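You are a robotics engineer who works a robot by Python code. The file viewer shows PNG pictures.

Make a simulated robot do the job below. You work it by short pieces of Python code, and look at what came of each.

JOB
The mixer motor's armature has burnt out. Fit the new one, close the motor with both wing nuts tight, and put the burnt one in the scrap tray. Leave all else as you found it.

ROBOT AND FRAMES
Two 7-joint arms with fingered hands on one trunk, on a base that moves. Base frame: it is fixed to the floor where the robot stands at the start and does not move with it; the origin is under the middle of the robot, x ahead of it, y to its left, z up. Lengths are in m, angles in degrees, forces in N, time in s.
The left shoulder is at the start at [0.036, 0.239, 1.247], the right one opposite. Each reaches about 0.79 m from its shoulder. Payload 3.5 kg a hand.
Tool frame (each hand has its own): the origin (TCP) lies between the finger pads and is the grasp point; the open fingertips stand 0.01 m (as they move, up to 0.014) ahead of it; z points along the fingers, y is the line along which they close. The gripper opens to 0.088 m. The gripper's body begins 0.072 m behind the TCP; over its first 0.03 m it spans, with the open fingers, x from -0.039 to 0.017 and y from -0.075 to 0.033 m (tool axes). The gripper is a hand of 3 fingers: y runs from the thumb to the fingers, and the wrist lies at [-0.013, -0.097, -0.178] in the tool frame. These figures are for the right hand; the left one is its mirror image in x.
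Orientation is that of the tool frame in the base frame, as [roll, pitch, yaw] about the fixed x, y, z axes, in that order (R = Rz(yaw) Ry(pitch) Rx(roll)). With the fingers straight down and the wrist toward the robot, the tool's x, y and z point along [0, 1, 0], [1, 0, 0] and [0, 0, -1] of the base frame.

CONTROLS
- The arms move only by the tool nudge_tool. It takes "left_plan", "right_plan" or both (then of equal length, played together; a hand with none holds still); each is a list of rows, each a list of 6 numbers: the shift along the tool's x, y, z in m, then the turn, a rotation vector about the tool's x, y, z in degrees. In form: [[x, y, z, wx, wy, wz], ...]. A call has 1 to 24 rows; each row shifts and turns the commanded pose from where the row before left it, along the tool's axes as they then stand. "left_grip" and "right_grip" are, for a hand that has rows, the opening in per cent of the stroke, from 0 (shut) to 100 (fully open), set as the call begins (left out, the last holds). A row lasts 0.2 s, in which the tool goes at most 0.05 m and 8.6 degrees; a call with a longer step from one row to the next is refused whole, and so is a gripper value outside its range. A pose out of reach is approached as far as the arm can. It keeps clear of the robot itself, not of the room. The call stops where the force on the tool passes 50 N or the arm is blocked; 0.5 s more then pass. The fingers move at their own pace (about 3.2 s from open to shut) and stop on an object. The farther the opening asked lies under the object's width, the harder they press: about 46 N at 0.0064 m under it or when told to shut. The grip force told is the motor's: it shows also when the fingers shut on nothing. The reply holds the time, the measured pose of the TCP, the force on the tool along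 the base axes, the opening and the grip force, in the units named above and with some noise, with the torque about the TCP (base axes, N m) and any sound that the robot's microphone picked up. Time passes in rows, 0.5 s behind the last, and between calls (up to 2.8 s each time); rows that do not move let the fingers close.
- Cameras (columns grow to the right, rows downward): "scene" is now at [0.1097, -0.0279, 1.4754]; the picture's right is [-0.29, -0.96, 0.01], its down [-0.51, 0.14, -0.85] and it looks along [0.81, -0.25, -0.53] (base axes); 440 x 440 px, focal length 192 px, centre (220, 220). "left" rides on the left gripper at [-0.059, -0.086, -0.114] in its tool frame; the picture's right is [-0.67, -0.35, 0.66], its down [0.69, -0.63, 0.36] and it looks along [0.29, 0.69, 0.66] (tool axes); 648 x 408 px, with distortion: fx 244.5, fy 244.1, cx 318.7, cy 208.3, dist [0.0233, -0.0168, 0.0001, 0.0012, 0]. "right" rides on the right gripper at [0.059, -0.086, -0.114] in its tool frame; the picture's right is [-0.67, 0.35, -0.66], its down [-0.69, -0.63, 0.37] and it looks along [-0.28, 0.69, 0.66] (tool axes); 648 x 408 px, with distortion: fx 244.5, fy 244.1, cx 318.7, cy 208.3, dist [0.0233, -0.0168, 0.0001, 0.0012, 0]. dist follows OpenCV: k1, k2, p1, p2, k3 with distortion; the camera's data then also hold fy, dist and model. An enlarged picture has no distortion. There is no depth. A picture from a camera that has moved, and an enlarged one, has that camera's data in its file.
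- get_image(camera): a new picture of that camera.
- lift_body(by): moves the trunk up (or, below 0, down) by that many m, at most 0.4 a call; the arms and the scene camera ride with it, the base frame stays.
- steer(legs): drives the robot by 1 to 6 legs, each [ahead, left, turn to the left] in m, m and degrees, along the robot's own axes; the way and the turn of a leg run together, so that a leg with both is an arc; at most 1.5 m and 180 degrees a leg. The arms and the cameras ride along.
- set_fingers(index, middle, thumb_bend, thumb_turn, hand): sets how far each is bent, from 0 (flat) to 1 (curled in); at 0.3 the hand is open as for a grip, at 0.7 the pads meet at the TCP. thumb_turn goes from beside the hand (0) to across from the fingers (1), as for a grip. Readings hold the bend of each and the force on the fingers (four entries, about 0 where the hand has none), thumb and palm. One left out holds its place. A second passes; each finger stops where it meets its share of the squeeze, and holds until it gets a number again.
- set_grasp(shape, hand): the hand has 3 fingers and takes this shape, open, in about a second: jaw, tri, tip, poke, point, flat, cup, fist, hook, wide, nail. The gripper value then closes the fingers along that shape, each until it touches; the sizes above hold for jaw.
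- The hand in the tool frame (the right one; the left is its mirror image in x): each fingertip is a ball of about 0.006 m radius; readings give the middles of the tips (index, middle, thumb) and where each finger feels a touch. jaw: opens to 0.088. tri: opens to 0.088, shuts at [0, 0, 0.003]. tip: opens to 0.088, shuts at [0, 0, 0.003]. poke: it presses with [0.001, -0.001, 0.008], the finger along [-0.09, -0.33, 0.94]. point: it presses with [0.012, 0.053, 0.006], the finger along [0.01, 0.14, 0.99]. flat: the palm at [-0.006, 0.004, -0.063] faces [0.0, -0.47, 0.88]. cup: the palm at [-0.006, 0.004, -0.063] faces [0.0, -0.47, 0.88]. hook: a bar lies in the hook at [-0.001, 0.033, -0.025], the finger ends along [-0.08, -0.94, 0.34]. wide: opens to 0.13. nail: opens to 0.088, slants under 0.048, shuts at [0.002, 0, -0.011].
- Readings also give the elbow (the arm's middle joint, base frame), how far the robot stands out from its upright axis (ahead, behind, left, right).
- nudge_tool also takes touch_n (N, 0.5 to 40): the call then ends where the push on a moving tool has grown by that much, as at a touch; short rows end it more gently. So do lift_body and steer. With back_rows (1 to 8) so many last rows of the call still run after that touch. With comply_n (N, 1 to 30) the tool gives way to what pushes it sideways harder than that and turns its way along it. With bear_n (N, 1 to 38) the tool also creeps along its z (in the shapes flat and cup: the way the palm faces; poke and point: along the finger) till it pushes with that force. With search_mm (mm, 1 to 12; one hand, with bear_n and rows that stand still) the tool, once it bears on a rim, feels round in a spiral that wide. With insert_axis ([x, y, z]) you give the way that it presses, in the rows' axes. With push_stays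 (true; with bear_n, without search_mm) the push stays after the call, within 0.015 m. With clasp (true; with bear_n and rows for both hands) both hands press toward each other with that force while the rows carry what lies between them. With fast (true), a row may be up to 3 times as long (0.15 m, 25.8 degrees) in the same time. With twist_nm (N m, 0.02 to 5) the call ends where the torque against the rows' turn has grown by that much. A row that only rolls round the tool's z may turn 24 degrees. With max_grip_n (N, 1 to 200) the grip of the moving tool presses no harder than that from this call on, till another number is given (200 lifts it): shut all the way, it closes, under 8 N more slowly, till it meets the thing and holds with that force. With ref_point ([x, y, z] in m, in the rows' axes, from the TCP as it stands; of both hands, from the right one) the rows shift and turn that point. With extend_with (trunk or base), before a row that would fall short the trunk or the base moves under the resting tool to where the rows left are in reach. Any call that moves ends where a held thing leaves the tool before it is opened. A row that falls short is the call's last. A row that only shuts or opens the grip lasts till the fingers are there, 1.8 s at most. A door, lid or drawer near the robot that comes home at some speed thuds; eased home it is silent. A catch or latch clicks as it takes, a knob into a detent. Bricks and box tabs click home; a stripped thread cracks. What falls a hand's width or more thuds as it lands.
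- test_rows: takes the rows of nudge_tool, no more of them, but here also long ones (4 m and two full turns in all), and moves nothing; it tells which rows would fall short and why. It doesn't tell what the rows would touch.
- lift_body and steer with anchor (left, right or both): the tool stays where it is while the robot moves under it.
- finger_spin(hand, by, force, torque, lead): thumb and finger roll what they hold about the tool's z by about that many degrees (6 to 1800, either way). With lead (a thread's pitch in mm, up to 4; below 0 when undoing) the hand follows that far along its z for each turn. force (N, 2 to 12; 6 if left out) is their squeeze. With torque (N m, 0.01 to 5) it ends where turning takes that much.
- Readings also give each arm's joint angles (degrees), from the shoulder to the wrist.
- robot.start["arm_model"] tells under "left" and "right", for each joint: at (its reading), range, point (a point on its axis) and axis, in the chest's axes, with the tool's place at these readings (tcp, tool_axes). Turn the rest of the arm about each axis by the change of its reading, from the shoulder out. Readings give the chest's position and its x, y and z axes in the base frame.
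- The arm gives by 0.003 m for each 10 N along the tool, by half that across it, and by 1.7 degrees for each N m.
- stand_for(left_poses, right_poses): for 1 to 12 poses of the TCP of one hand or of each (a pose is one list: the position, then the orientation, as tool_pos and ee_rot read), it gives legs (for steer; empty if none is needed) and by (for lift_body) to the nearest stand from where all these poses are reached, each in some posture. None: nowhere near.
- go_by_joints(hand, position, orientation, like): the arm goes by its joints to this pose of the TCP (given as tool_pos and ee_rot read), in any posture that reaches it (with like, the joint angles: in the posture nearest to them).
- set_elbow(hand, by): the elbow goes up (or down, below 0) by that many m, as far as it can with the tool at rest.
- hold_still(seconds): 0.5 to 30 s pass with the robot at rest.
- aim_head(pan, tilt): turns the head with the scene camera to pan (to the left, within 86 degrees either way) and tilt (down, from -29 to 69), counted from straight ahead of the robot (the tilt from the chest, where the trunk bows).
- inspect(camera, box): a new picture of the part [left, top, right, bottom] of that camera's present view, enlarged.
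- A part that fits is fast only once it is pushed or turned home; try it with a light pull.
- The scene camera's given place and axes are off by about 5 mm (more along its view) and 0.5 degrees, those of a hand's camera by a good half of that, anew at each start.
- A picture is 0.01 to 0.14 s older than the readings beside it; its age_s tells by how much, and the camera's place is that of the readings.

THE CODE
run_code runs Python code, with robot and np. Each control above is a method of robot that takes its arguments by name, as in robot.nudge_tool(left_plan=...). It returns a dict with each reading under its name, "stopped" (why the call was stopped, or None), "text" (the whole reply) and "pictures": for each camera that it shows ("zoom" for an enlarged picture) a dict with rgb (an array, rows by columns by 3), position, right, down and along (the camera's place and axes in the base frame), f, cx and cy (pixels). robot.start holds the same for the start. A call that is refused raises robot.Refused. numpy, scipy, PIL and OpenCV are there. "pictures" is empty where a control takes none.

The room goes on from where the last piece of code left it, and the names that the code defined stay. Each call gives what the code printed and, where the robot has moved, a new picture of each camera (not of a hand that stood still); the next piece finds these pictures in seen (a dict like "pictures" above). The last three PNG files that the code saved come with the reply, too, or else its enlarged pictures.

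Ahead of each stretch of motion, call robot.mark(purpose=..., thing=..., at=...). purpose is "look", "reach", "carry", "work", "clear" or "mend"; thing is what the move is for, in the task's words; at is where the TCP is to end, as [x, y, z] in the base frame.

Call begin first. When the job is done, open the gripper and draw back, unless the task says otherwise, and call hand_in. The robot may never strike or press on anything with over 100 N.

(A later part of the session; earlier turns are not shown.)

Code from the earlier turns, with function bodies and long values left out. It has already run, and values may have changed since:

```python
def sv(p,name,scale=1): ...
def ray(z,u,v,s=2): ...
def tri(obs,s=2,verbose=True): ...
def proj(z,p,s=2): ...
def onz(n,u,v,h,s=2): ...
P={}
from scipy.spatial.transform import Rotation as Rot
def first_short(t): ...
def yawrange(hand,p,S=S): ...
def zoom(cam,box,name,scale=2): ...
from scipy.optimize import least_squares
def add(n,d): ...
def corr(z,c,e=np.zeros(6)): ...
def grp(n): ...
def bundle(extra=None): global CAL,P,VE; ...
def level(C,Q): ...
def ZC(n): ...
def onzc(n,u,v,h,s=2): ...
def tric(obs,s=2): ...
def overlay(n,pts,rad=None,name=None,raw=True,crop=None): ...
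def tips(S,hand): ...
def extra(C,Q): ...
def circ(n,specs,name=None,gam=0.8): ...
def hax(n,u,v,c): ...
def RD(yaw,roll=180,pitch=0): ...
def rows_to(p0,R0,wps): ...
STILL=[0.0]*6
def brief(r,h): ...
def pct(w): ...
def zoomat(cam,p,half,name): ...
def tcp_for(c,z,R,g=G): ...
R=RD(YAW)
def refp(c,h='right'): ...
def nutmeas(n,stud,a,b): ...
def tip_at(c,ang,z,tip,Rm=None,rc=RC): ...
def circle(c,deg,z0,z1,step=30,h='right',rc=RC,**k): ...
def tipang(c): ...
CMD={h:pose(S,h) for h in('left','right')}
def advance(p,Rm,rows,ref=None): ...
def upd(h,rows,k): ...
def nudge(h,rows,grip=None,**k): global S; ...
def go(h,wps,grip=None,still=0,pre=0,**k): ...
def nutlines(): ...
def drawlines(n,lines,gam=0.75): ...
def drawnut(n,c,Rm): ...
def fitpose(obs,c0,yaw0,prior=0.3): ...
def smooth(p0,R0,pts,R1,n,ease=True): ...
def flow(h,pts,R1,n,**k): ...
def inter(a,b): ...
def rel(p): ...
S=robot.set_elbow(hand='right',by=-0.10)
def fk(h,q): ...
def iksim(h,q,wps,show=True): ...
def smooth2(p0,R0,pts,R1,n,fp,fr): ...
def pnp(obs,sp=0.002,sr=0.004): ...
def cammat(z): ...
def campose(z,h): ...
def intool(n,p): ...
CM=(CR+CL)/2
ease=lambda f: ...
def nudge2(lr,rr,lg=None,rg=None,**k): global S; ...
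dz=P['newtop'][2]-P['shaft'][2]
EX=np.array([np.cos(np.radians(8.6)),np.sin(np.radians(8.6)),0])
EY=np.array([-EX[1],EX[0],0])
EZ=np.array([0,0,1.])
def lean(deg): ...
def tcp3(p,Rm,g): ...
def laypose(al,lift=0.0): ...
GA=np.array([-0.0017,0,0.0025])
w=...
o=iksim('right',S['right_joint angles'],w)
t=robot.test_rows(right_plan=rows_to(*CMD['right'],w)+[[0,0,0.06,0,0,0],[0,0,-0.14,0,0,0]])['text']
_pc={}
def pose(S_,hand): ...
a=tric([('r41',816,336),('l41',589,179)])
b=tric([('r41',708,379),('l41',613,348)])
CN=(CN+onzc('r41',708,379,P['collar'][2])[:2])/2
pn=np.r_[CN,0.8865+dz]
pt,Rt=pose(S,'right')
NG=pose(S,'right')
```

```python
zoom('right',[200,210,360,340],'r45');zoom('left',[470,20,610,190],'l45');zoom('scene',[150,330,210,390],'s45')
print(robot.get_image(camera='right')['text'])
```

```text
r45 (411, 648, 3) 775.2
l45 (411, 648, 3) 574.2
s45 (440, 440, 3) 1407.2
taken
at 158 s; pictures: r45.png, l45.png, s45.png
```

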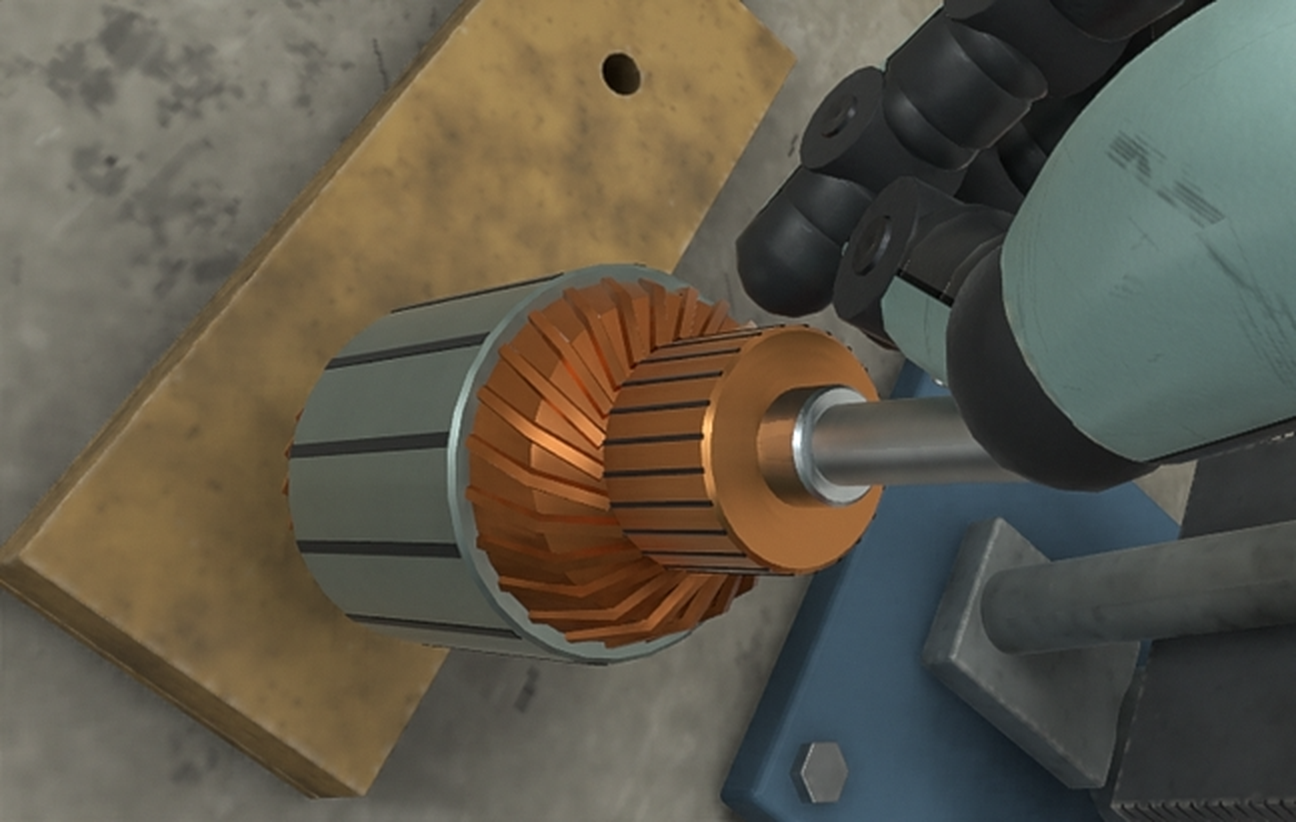

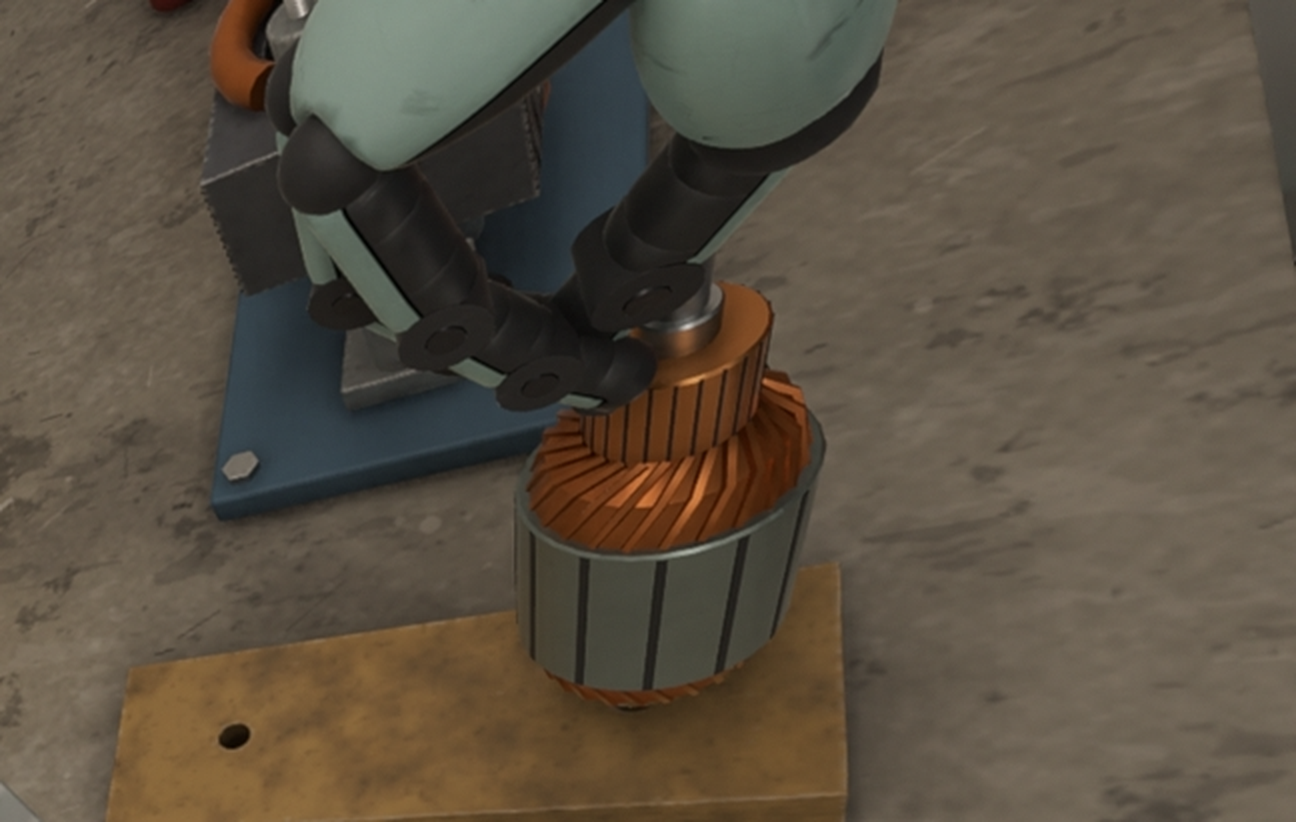

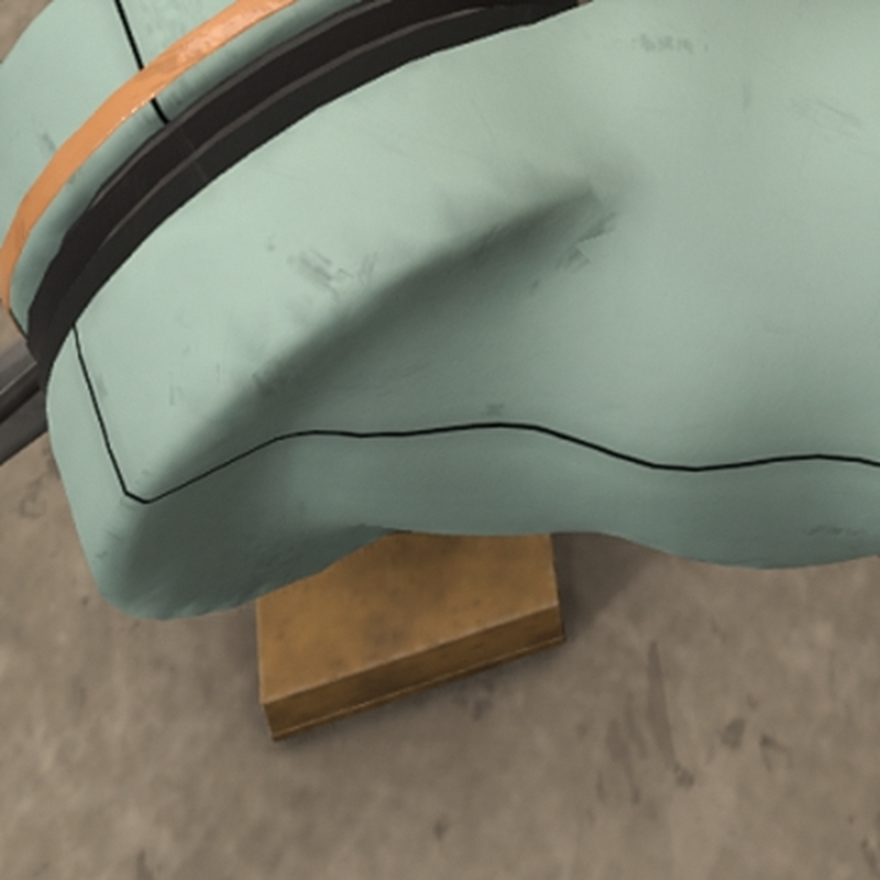

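```python
ARM={'top':(0.0433,0.0025),'col':(0.015,0.0058),'ct':(0.009,0.0122),'cb':(-0.0095,0.0122),'kt':(-0.0235,0.0227),'kb':(-0.068,0.0227),'tip':(-0.109,0.004)}
def armcirc(c,ax,k,n=90):
    s,rr=ARM[k];e1=np.cross(ax,[1,0,0]);e1/=np.linalg.norm(e1);e2=np.cross(ax,e1);t=np.linspace(0,2*np.pi,n)[:,None]
    return c+ax*s+rr*(e1*np.cos(t)+e2*np.sin(t))
def projN(z,X):
    d=X-z['position'];w=d@z['along'];return 2*np.c_[z['cx']+z['f']*(d@z['right'])/w,z['cy']+z.get('fy',z['f'])*(d@z['down'])/w]
def fitarm(obs,c0,a0=(0,0)):
    zs={n:ZC(n) for n,_,_ in obs}
    def un(x):ax=np.array([x[3],x[4],1]);return x[:3],ax/np.linalg.norm(ax)
    def f(x):
        c,ax=un(x);out=[]
        for n,k,pts in obs:
            C=projN(zs[n],armcirc(c,ax,k));A=C[:-1];D=C[1:]-A
            for q in pts:
                t=np.clip(((q-A)*D).sum(1)/(D*D).sum(1),0,1);E=q-A-t[:,None]*D;i=np.argmin((E*E).sum(1))
                out.append(np.linalg.norm(E[i])*np.sign(D[i,0]*E[i,1]-D[i,1]*E[i,0]))
        return np.array(out)
    s=least_squares(f,np.r_[c0,a0],x_scale=[.001]*3+[.02]*2);c,ax=un(s.x)
    print('comm centre',c,'axis',ax,'tilt',np.degrees(np.arccos(ax[2])).round(1),'rms',s.fun.std().round(1),'tip',c+ax*ARM['tip'][0],'top',c+ax*ARM['top'][0])
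    for n in zs:drawlines(n,[armcirc(c,ax,k) for k in ARM])
    return c,ax
c0=tric([('r45',842,446),('l45',680,308)]);print(c0)
ca,axa=fitarm([('r45','col',[(802,440),(835,388),(850,503)]),('r45','ct',[(704,440),(795,325),(800,574),(730,530),(735,355),(868,380),(865,535)]),('r45','kt',[(449,460),(490,335),(620,263),(500,615),(600,662)]),('r45','kb',[(289,465),(328,365),(300,555),(355,622)]),
 ('l45','kt',[(517,490),(640,557),(760,520),(826,445)]),('l45','ct',[(773,315),(690,381),(740,284)]),('l45','kb',[(650,688),(580,680),(730,668)])],c0[0]-[0,0,0.015],(-0.1,-0.1))
pt,Rt=pose(S,'right');print('in tool: comm',Rt.T@(ca-pt),'top',Rt.T@(ca+axa*.0433-pt))
```

```text
(array([0.6708, 0.0442, 0.8937]), [np.float64(0.3), np.float64(0.3)])
comm centre [0.6715 0.0464 0.8796] axis [-0.0782 -0.1066  0.9912] tilt 7.6 rms 3.0 tip [0.68   0.058  0.7716] top [0.6681 0.0418 0.9225]
in tool: comm [-0.0122 -0.0099  0.0214] top [-0.0163 -0.014  -0.0215]
at 158 s; pictures: n_r45.png, n_l45.png
```

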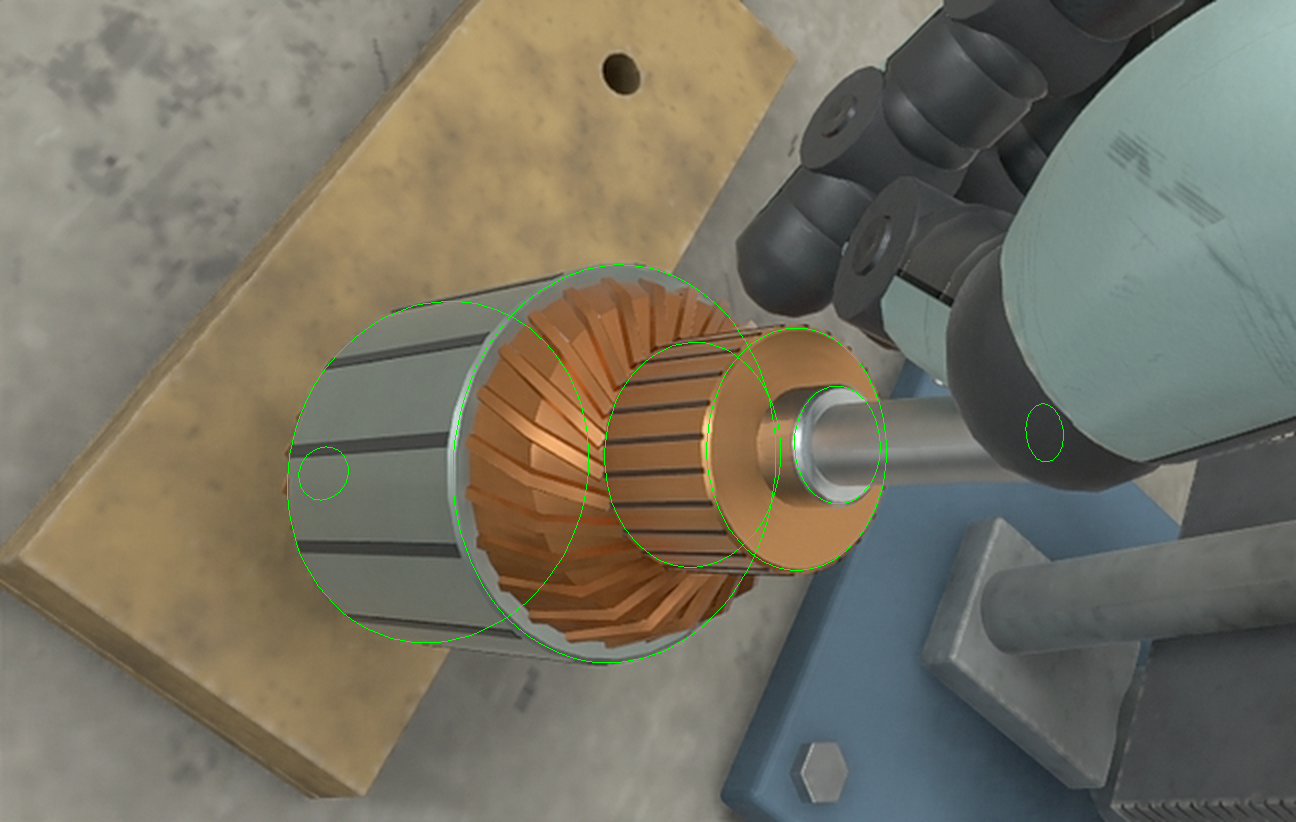

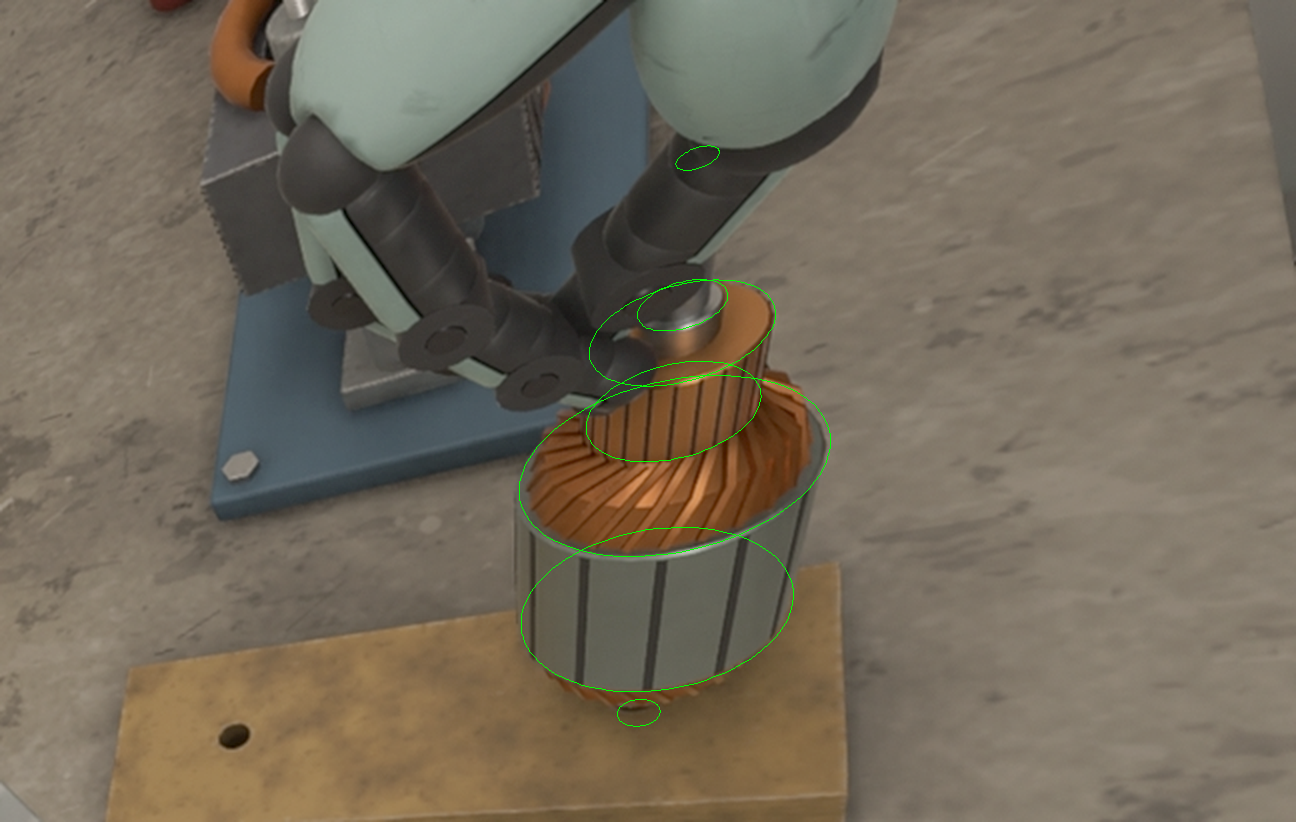

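```python
GA=np.array([0.0003,0,0.0025])
v=np.cross(EZ,axa);RT=Rot.from_rotvec(v/np.linalg.norm(v)*np.arcsin(np.linalg.norm(v))).as_matrix()@R
tg=tcp3(ca-axa*0.001,RT,GA);CMD['right']=pose(S,'right');p0=CMD['right'][0]
robot.mark(purpose='mend',thing='new armature',at=list(tg))
q1=p0+EY*0.003+EZ*0.005
go('right',[(q1,R,1),(q1,R,6),(q1-EX*0.011,R,2),(tg+axa*0.026,RT,3),(tg,RT,4)],grip=pct(0.038),max_grip_n=200)
pt,Rt=pose(S,'right');print(Rt.T@(ca-pt))
zoom('right',[220,200,350,320],'r46');zoom('left',[470,20,610,190],'l46')
for n in('r46','l46'):drawlines(n,[armcirc(ca,axa,k) for k in ARM])
```

```text
t 161.8 stopped None | pos [0.6715, 0.046, 0.8802] [174.7, -5.6, 99.1] F [-0.5, 0.2, -0.3] T [0.0, 0.0, 0.0] open 0.0383 gf 0.1 ff [0.0, 0.1, 0.0, 0.1, 0.1, 0.0] tips [[0.0052, 0.0246, 0.0028], [-0.0091, 0.0253, 0.0038], [-0.0013, -0.0265, 0.0021]] elbow [0.5283, -0.2845, 1.0139] q [36.7, 21.2, -62.9, 110.1, 33.0, -104.9, 110.2]
   * left_touch: [[-0.0048, 0.0135, 0.003], [0.0103, 0.0141, 0.003], [-0.0004, -0.0139, 0.0017]]
   * right joints allow a turn about the tool's z of: [40.0, -80.0]
   * stops so far: 1
   dev mm [ 0.5 -0.4  1.4] deg [ 0.2  0.2 -0.2]
[ 0.0006 -0.0005  0.0029]
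r46 (411, 648, 3) 838.3
l46 (411, 648, 3) 574.2
at 162 s; pictures: scene, right, l46.png, n_r46.png, n_l46.png
```

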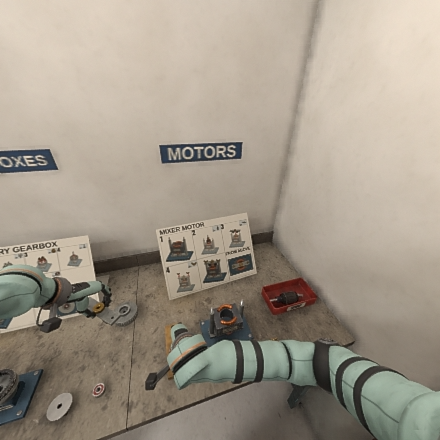

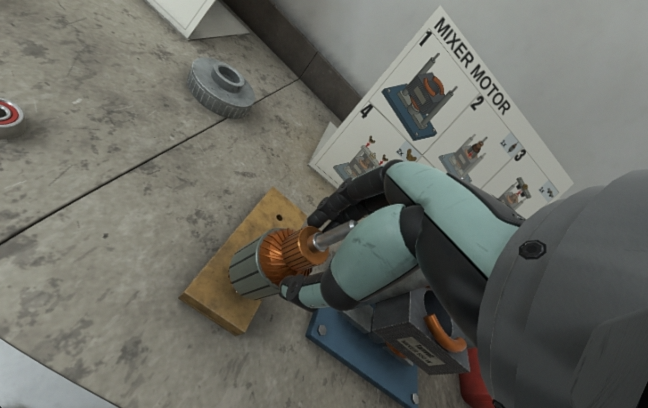

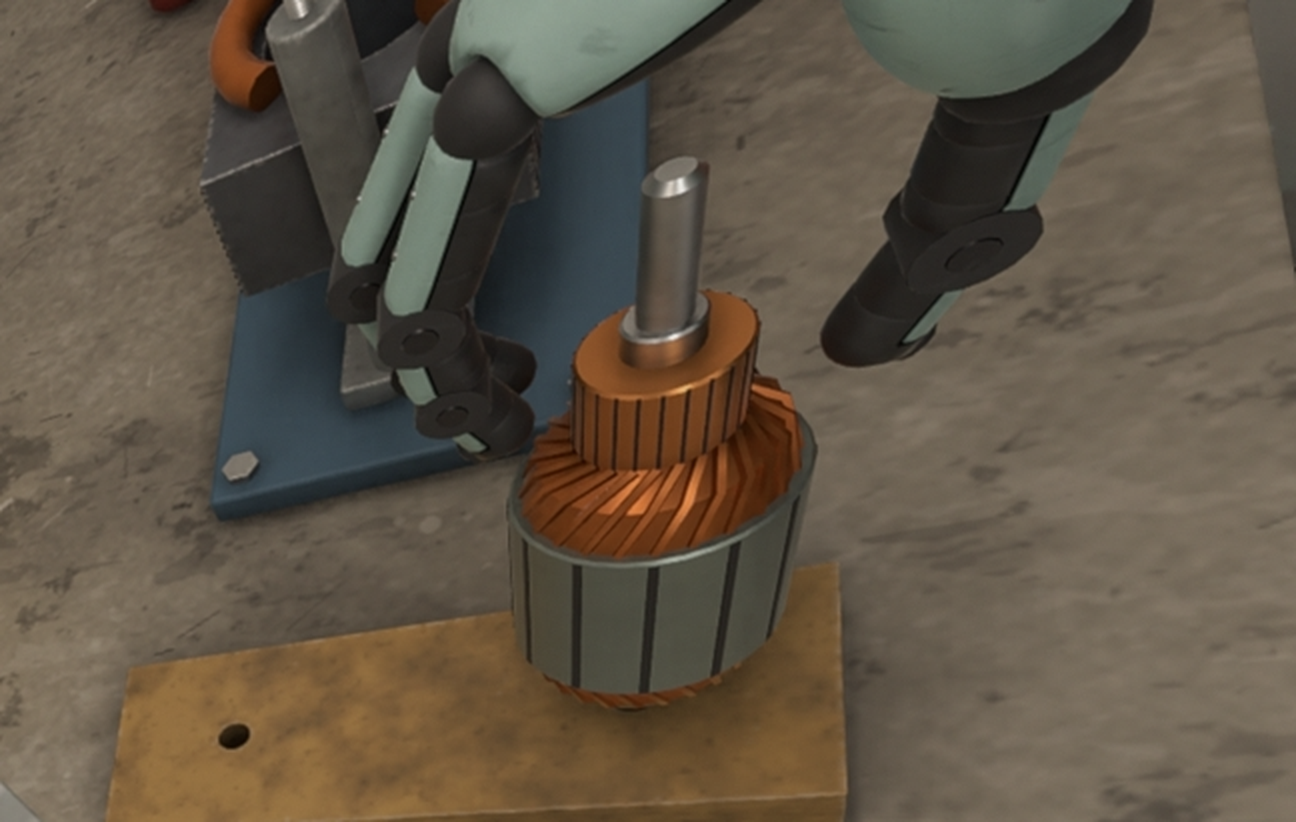

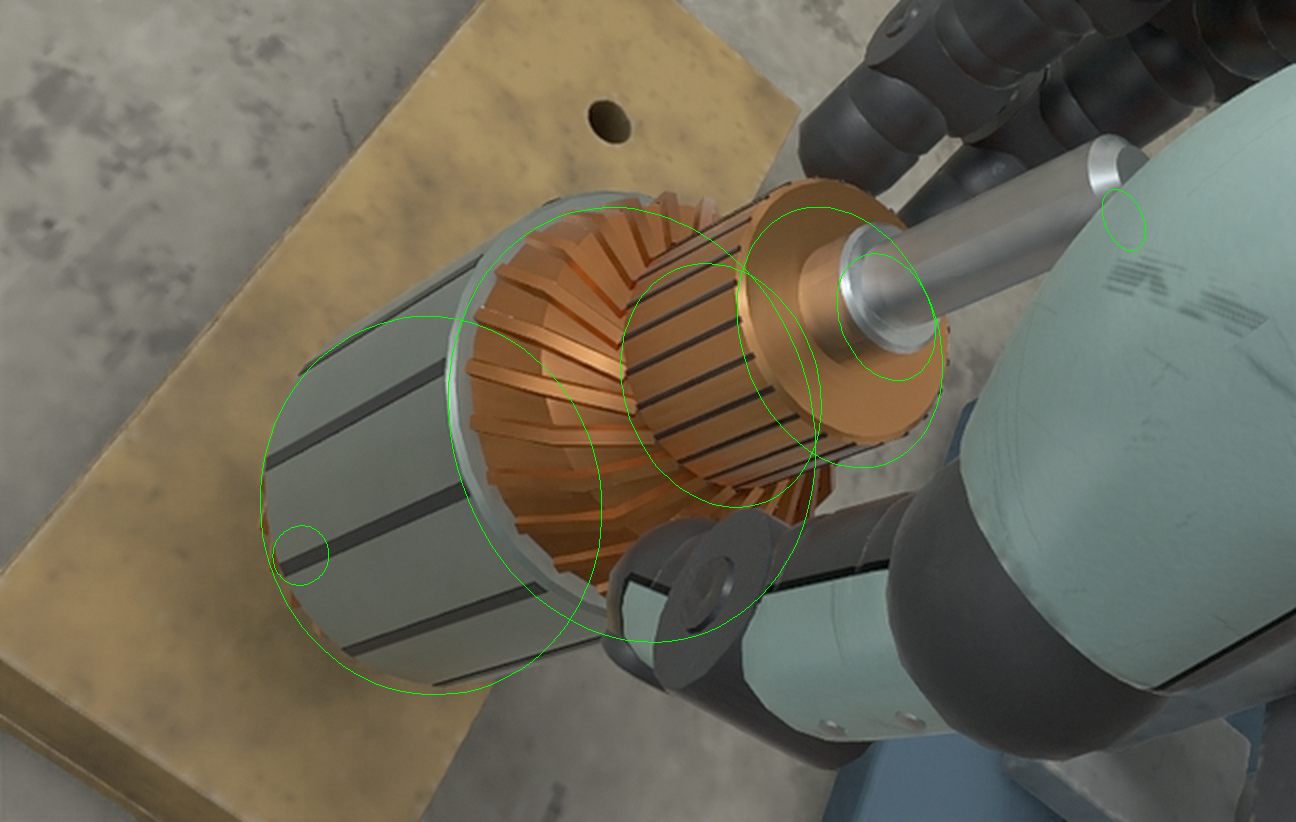

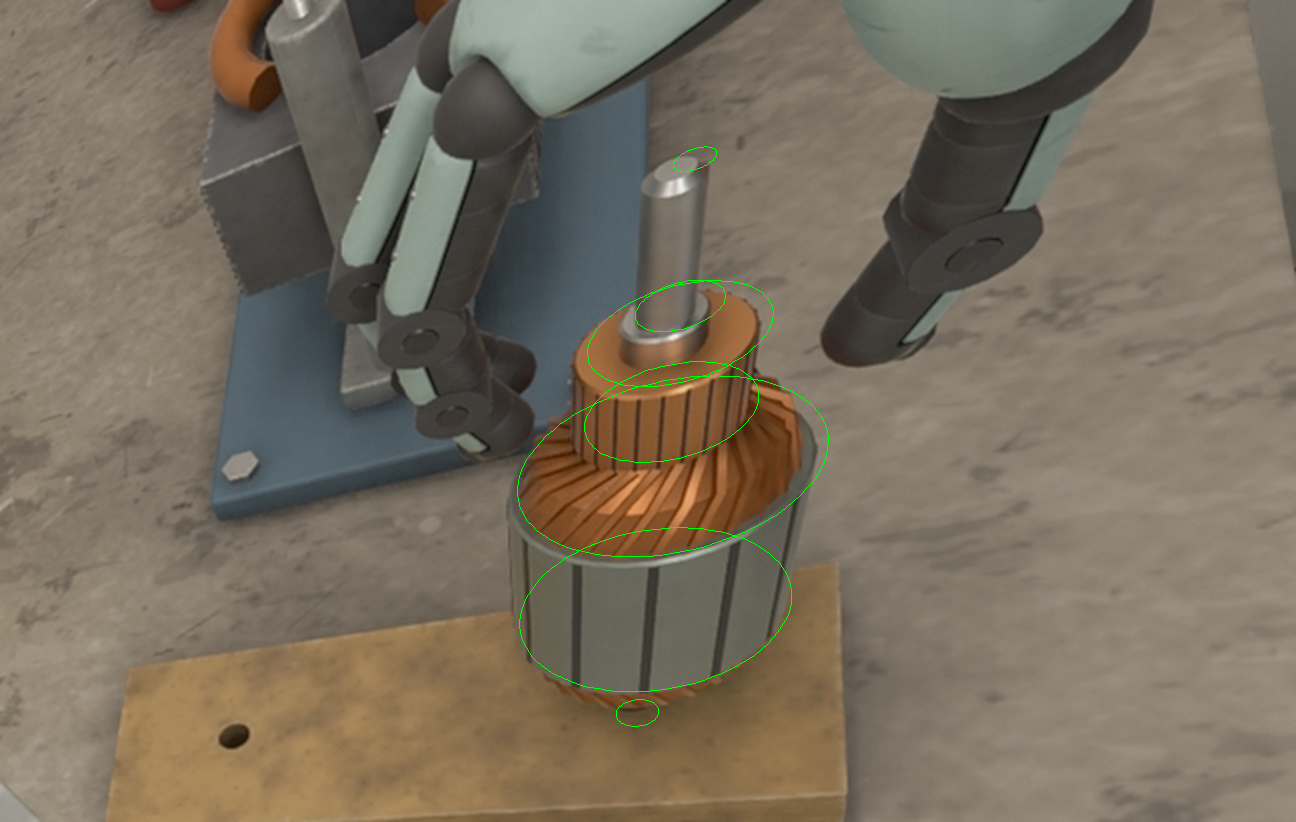

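```python
ca,axa=fitarm([('r46','col',[(841,275),(875,224),(905,352)]),('r46','ct',[(738,285),(820,179),(870,441),(790,398),(762,205),(890,213),(930,410)]),('r46','kt',[(446,370),(490,248),(610,191),(475,505),(545,590)]),('r46','kb',[(266,468),(300,376),(281,572),(345,654),(435,685)]),
 ('l46','kt',[(510,500),(635,566),(750,530),(817,452)]),('l46','ct',[(758,325),(670,396),(574,360),(610,398)]),('l46','kb',[(645,692),(575,686),(720,672)])],ca,axa[:2])
pt,Rt=pose(S,'right');d=Rt.T@(ca-pt);print(d,Rt.T@axa)
e=d-np.array([0.0,0,0.0015])
nudge('right',[[float(e[0]),float(e[1]),float(e[2]),0,0,0]]+[STILL]*7,grip=pct(0.0165))
pt,Rt=pose(S,'right');print(Rt.T@(ca-pt))
zoom('right',[220,200,350,320],'r47');zoom('left',[470,20,610,190],'l47')
for n in('r47','l47'):drawlines(n,[armcirc(ca,axa,k) for k in ARM])
```

```text
comm centre [0.6729 0.048  0.8805] axis [-0.0657 -0.0905  0.9937] tilt 6.4 rms 3.2 tip [0.6801 0.0578 0.7721] top [0.6701 0.0441 0.9235]
[0.0021 0.0012 0.0023] [ 0.0177  0.012  -0.9998]
t 163.9 stopped None | pos [0.6724, 0.0485, 0.8805] [174.7, -5.6, 99.0] F [3.1, 0.5, 0.1] T [0.01, -0.04, -0.01] open 0.0199 gf 22.8 ff [7.4, 0.6, 0.0, 0.0, 4.0, 0.0] tips [[0.0049, 0.0182, 0.0037], [-0.0091, 0.0139, 0.0029], [0.0001, -0.0143, 0.0009]] elbow [0.5329, -0.2847, 1.0111] q [36.9, 20.7, -62.9, 109.5, 32.8, -104.7, 110.1]
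   * left_mean force: [0.0, 0.12, -1.19]
   * left_touch: [[-0.0053, 0.0135, 0.0025], [0.0088, 0.0138, 0.0037], [-0.0008, -0.0142, 0.0023]]
   * right_mean force: [1.4, 0.81, 0.09]
   * right_touch: [[0.0052, 0.0135, 0.0041], [-0.0054, 0.0108, 0.003], [0.0006, -0.0103, 0.0019]]
   * right joints allow a turn about the tool's z of: [40.0, -80.0]
   * stops so far: 1
   dev mm [-0.1 -0.8  0.2] deg [ 0.2  0.  -0.1]
[0.0005 0.0001 0.0009]
r47 (411, 648, 3) 838.3
l47 (411, 648, 3) 574.2
at 164 s; pictures: scene, right, l47.png, n_r47.png, n_l47.png
```

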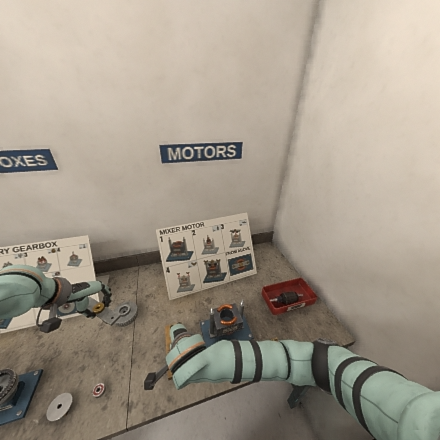

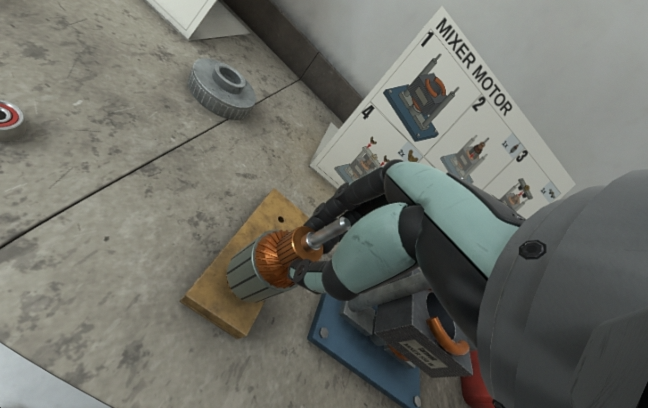

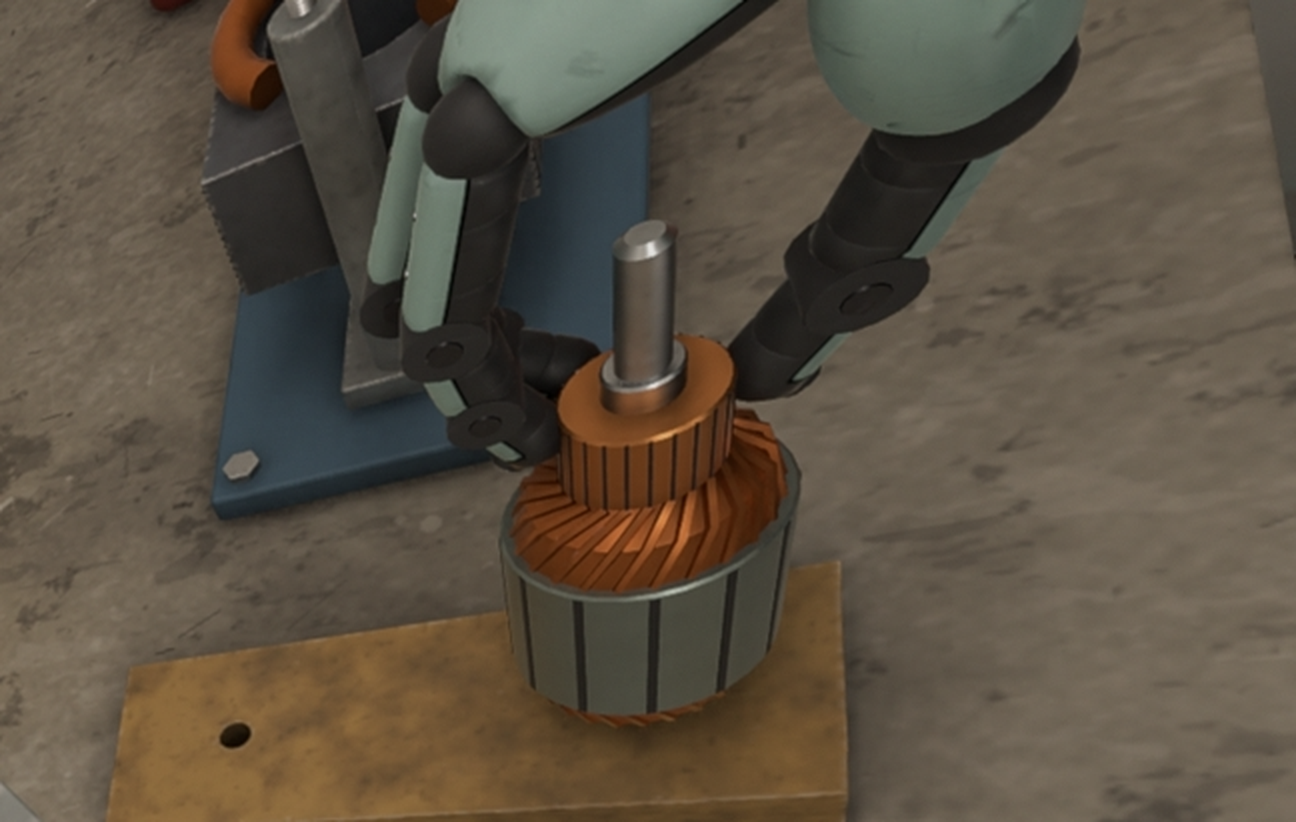

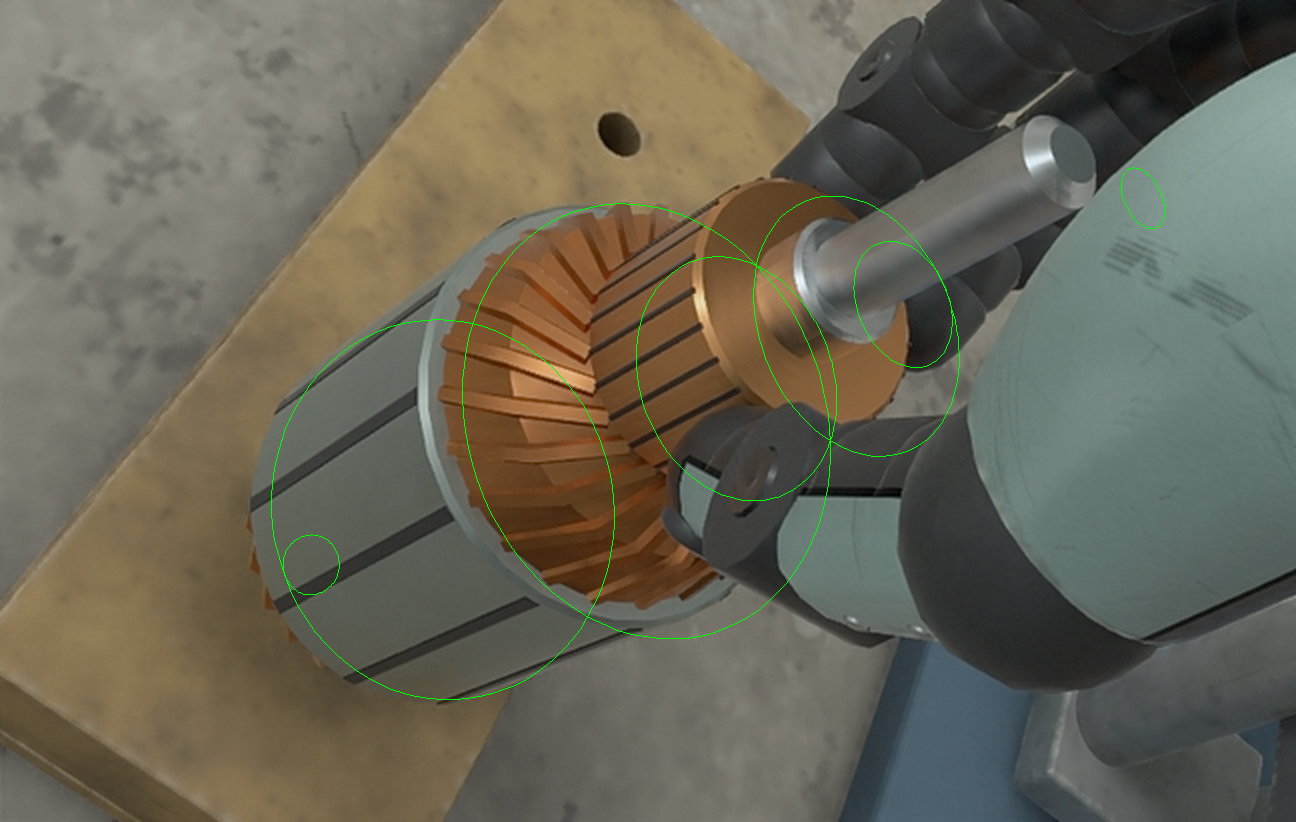

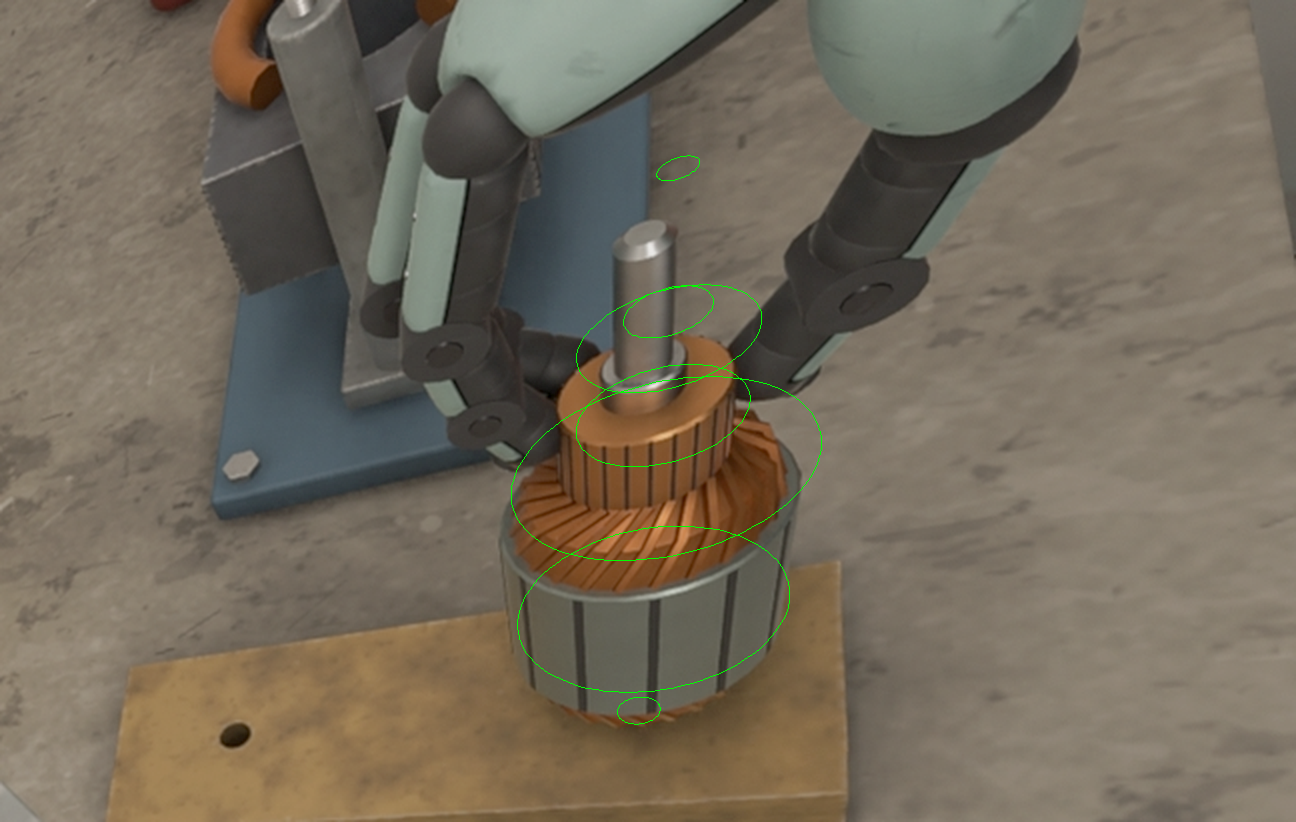

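```python
GA=np.array([0.0,0,0.0018])
go('right',[(tcp3(pn,R,GA),R,5)],pre=2,grip=pct(0.036))
zoom('right',[220,200,350,320],'r48');zoom('left',[470,20,610,190],'l48')
for n in('r48','l48'):drawlines(n,[armcirc(pn,EZ,k) for k in ARM])
pt,Rt=pose(S,'right');print(Rt.T@(pn-pt))
```

```text
t 166.4 stopped None | pos [0.6803, 0.0568, 0.8775] [179.7, 0.1, 98.4] F [-1.1, 1.1, -0.1] T [0.03, 0.01, 0.0] open 0.0335 gf 0.1 ff [0.1, 0.0, 0.0, 0.0, 0.0, 0.0] tips [[0.0046, 0.0251, 0.0025], [-0.0093, 0.0239, 0.0037], [-0.0005, -0.0244, 0.003]] elbow [0.5352, -0.2515, 1.0174] q [39.4, 15.3, -60.3, 102.6, 40.2, -111.7, 107.8]
   * left_touch: [[-0.0053, 0.0139, 0.0028], [0.0072, 0.0136, 0.0026], [-0.0016, -0.0131, 0.0016]]
   * right joints allow a turn about the tool's z of: [40.0, -310.0]
   * stops so far: 1
   dev mm [ 0.4  0.7 -0. ] deg [-0.2 -0.1  0.2]
r48 (411, 648, 3) 838.3
l48 (411, 648, 3) 574.2
[-0.0009 -0.0004  0.0017]
at 166 s; pictures: scene, right, l48.png, n_r48.png, n_l48.png
```

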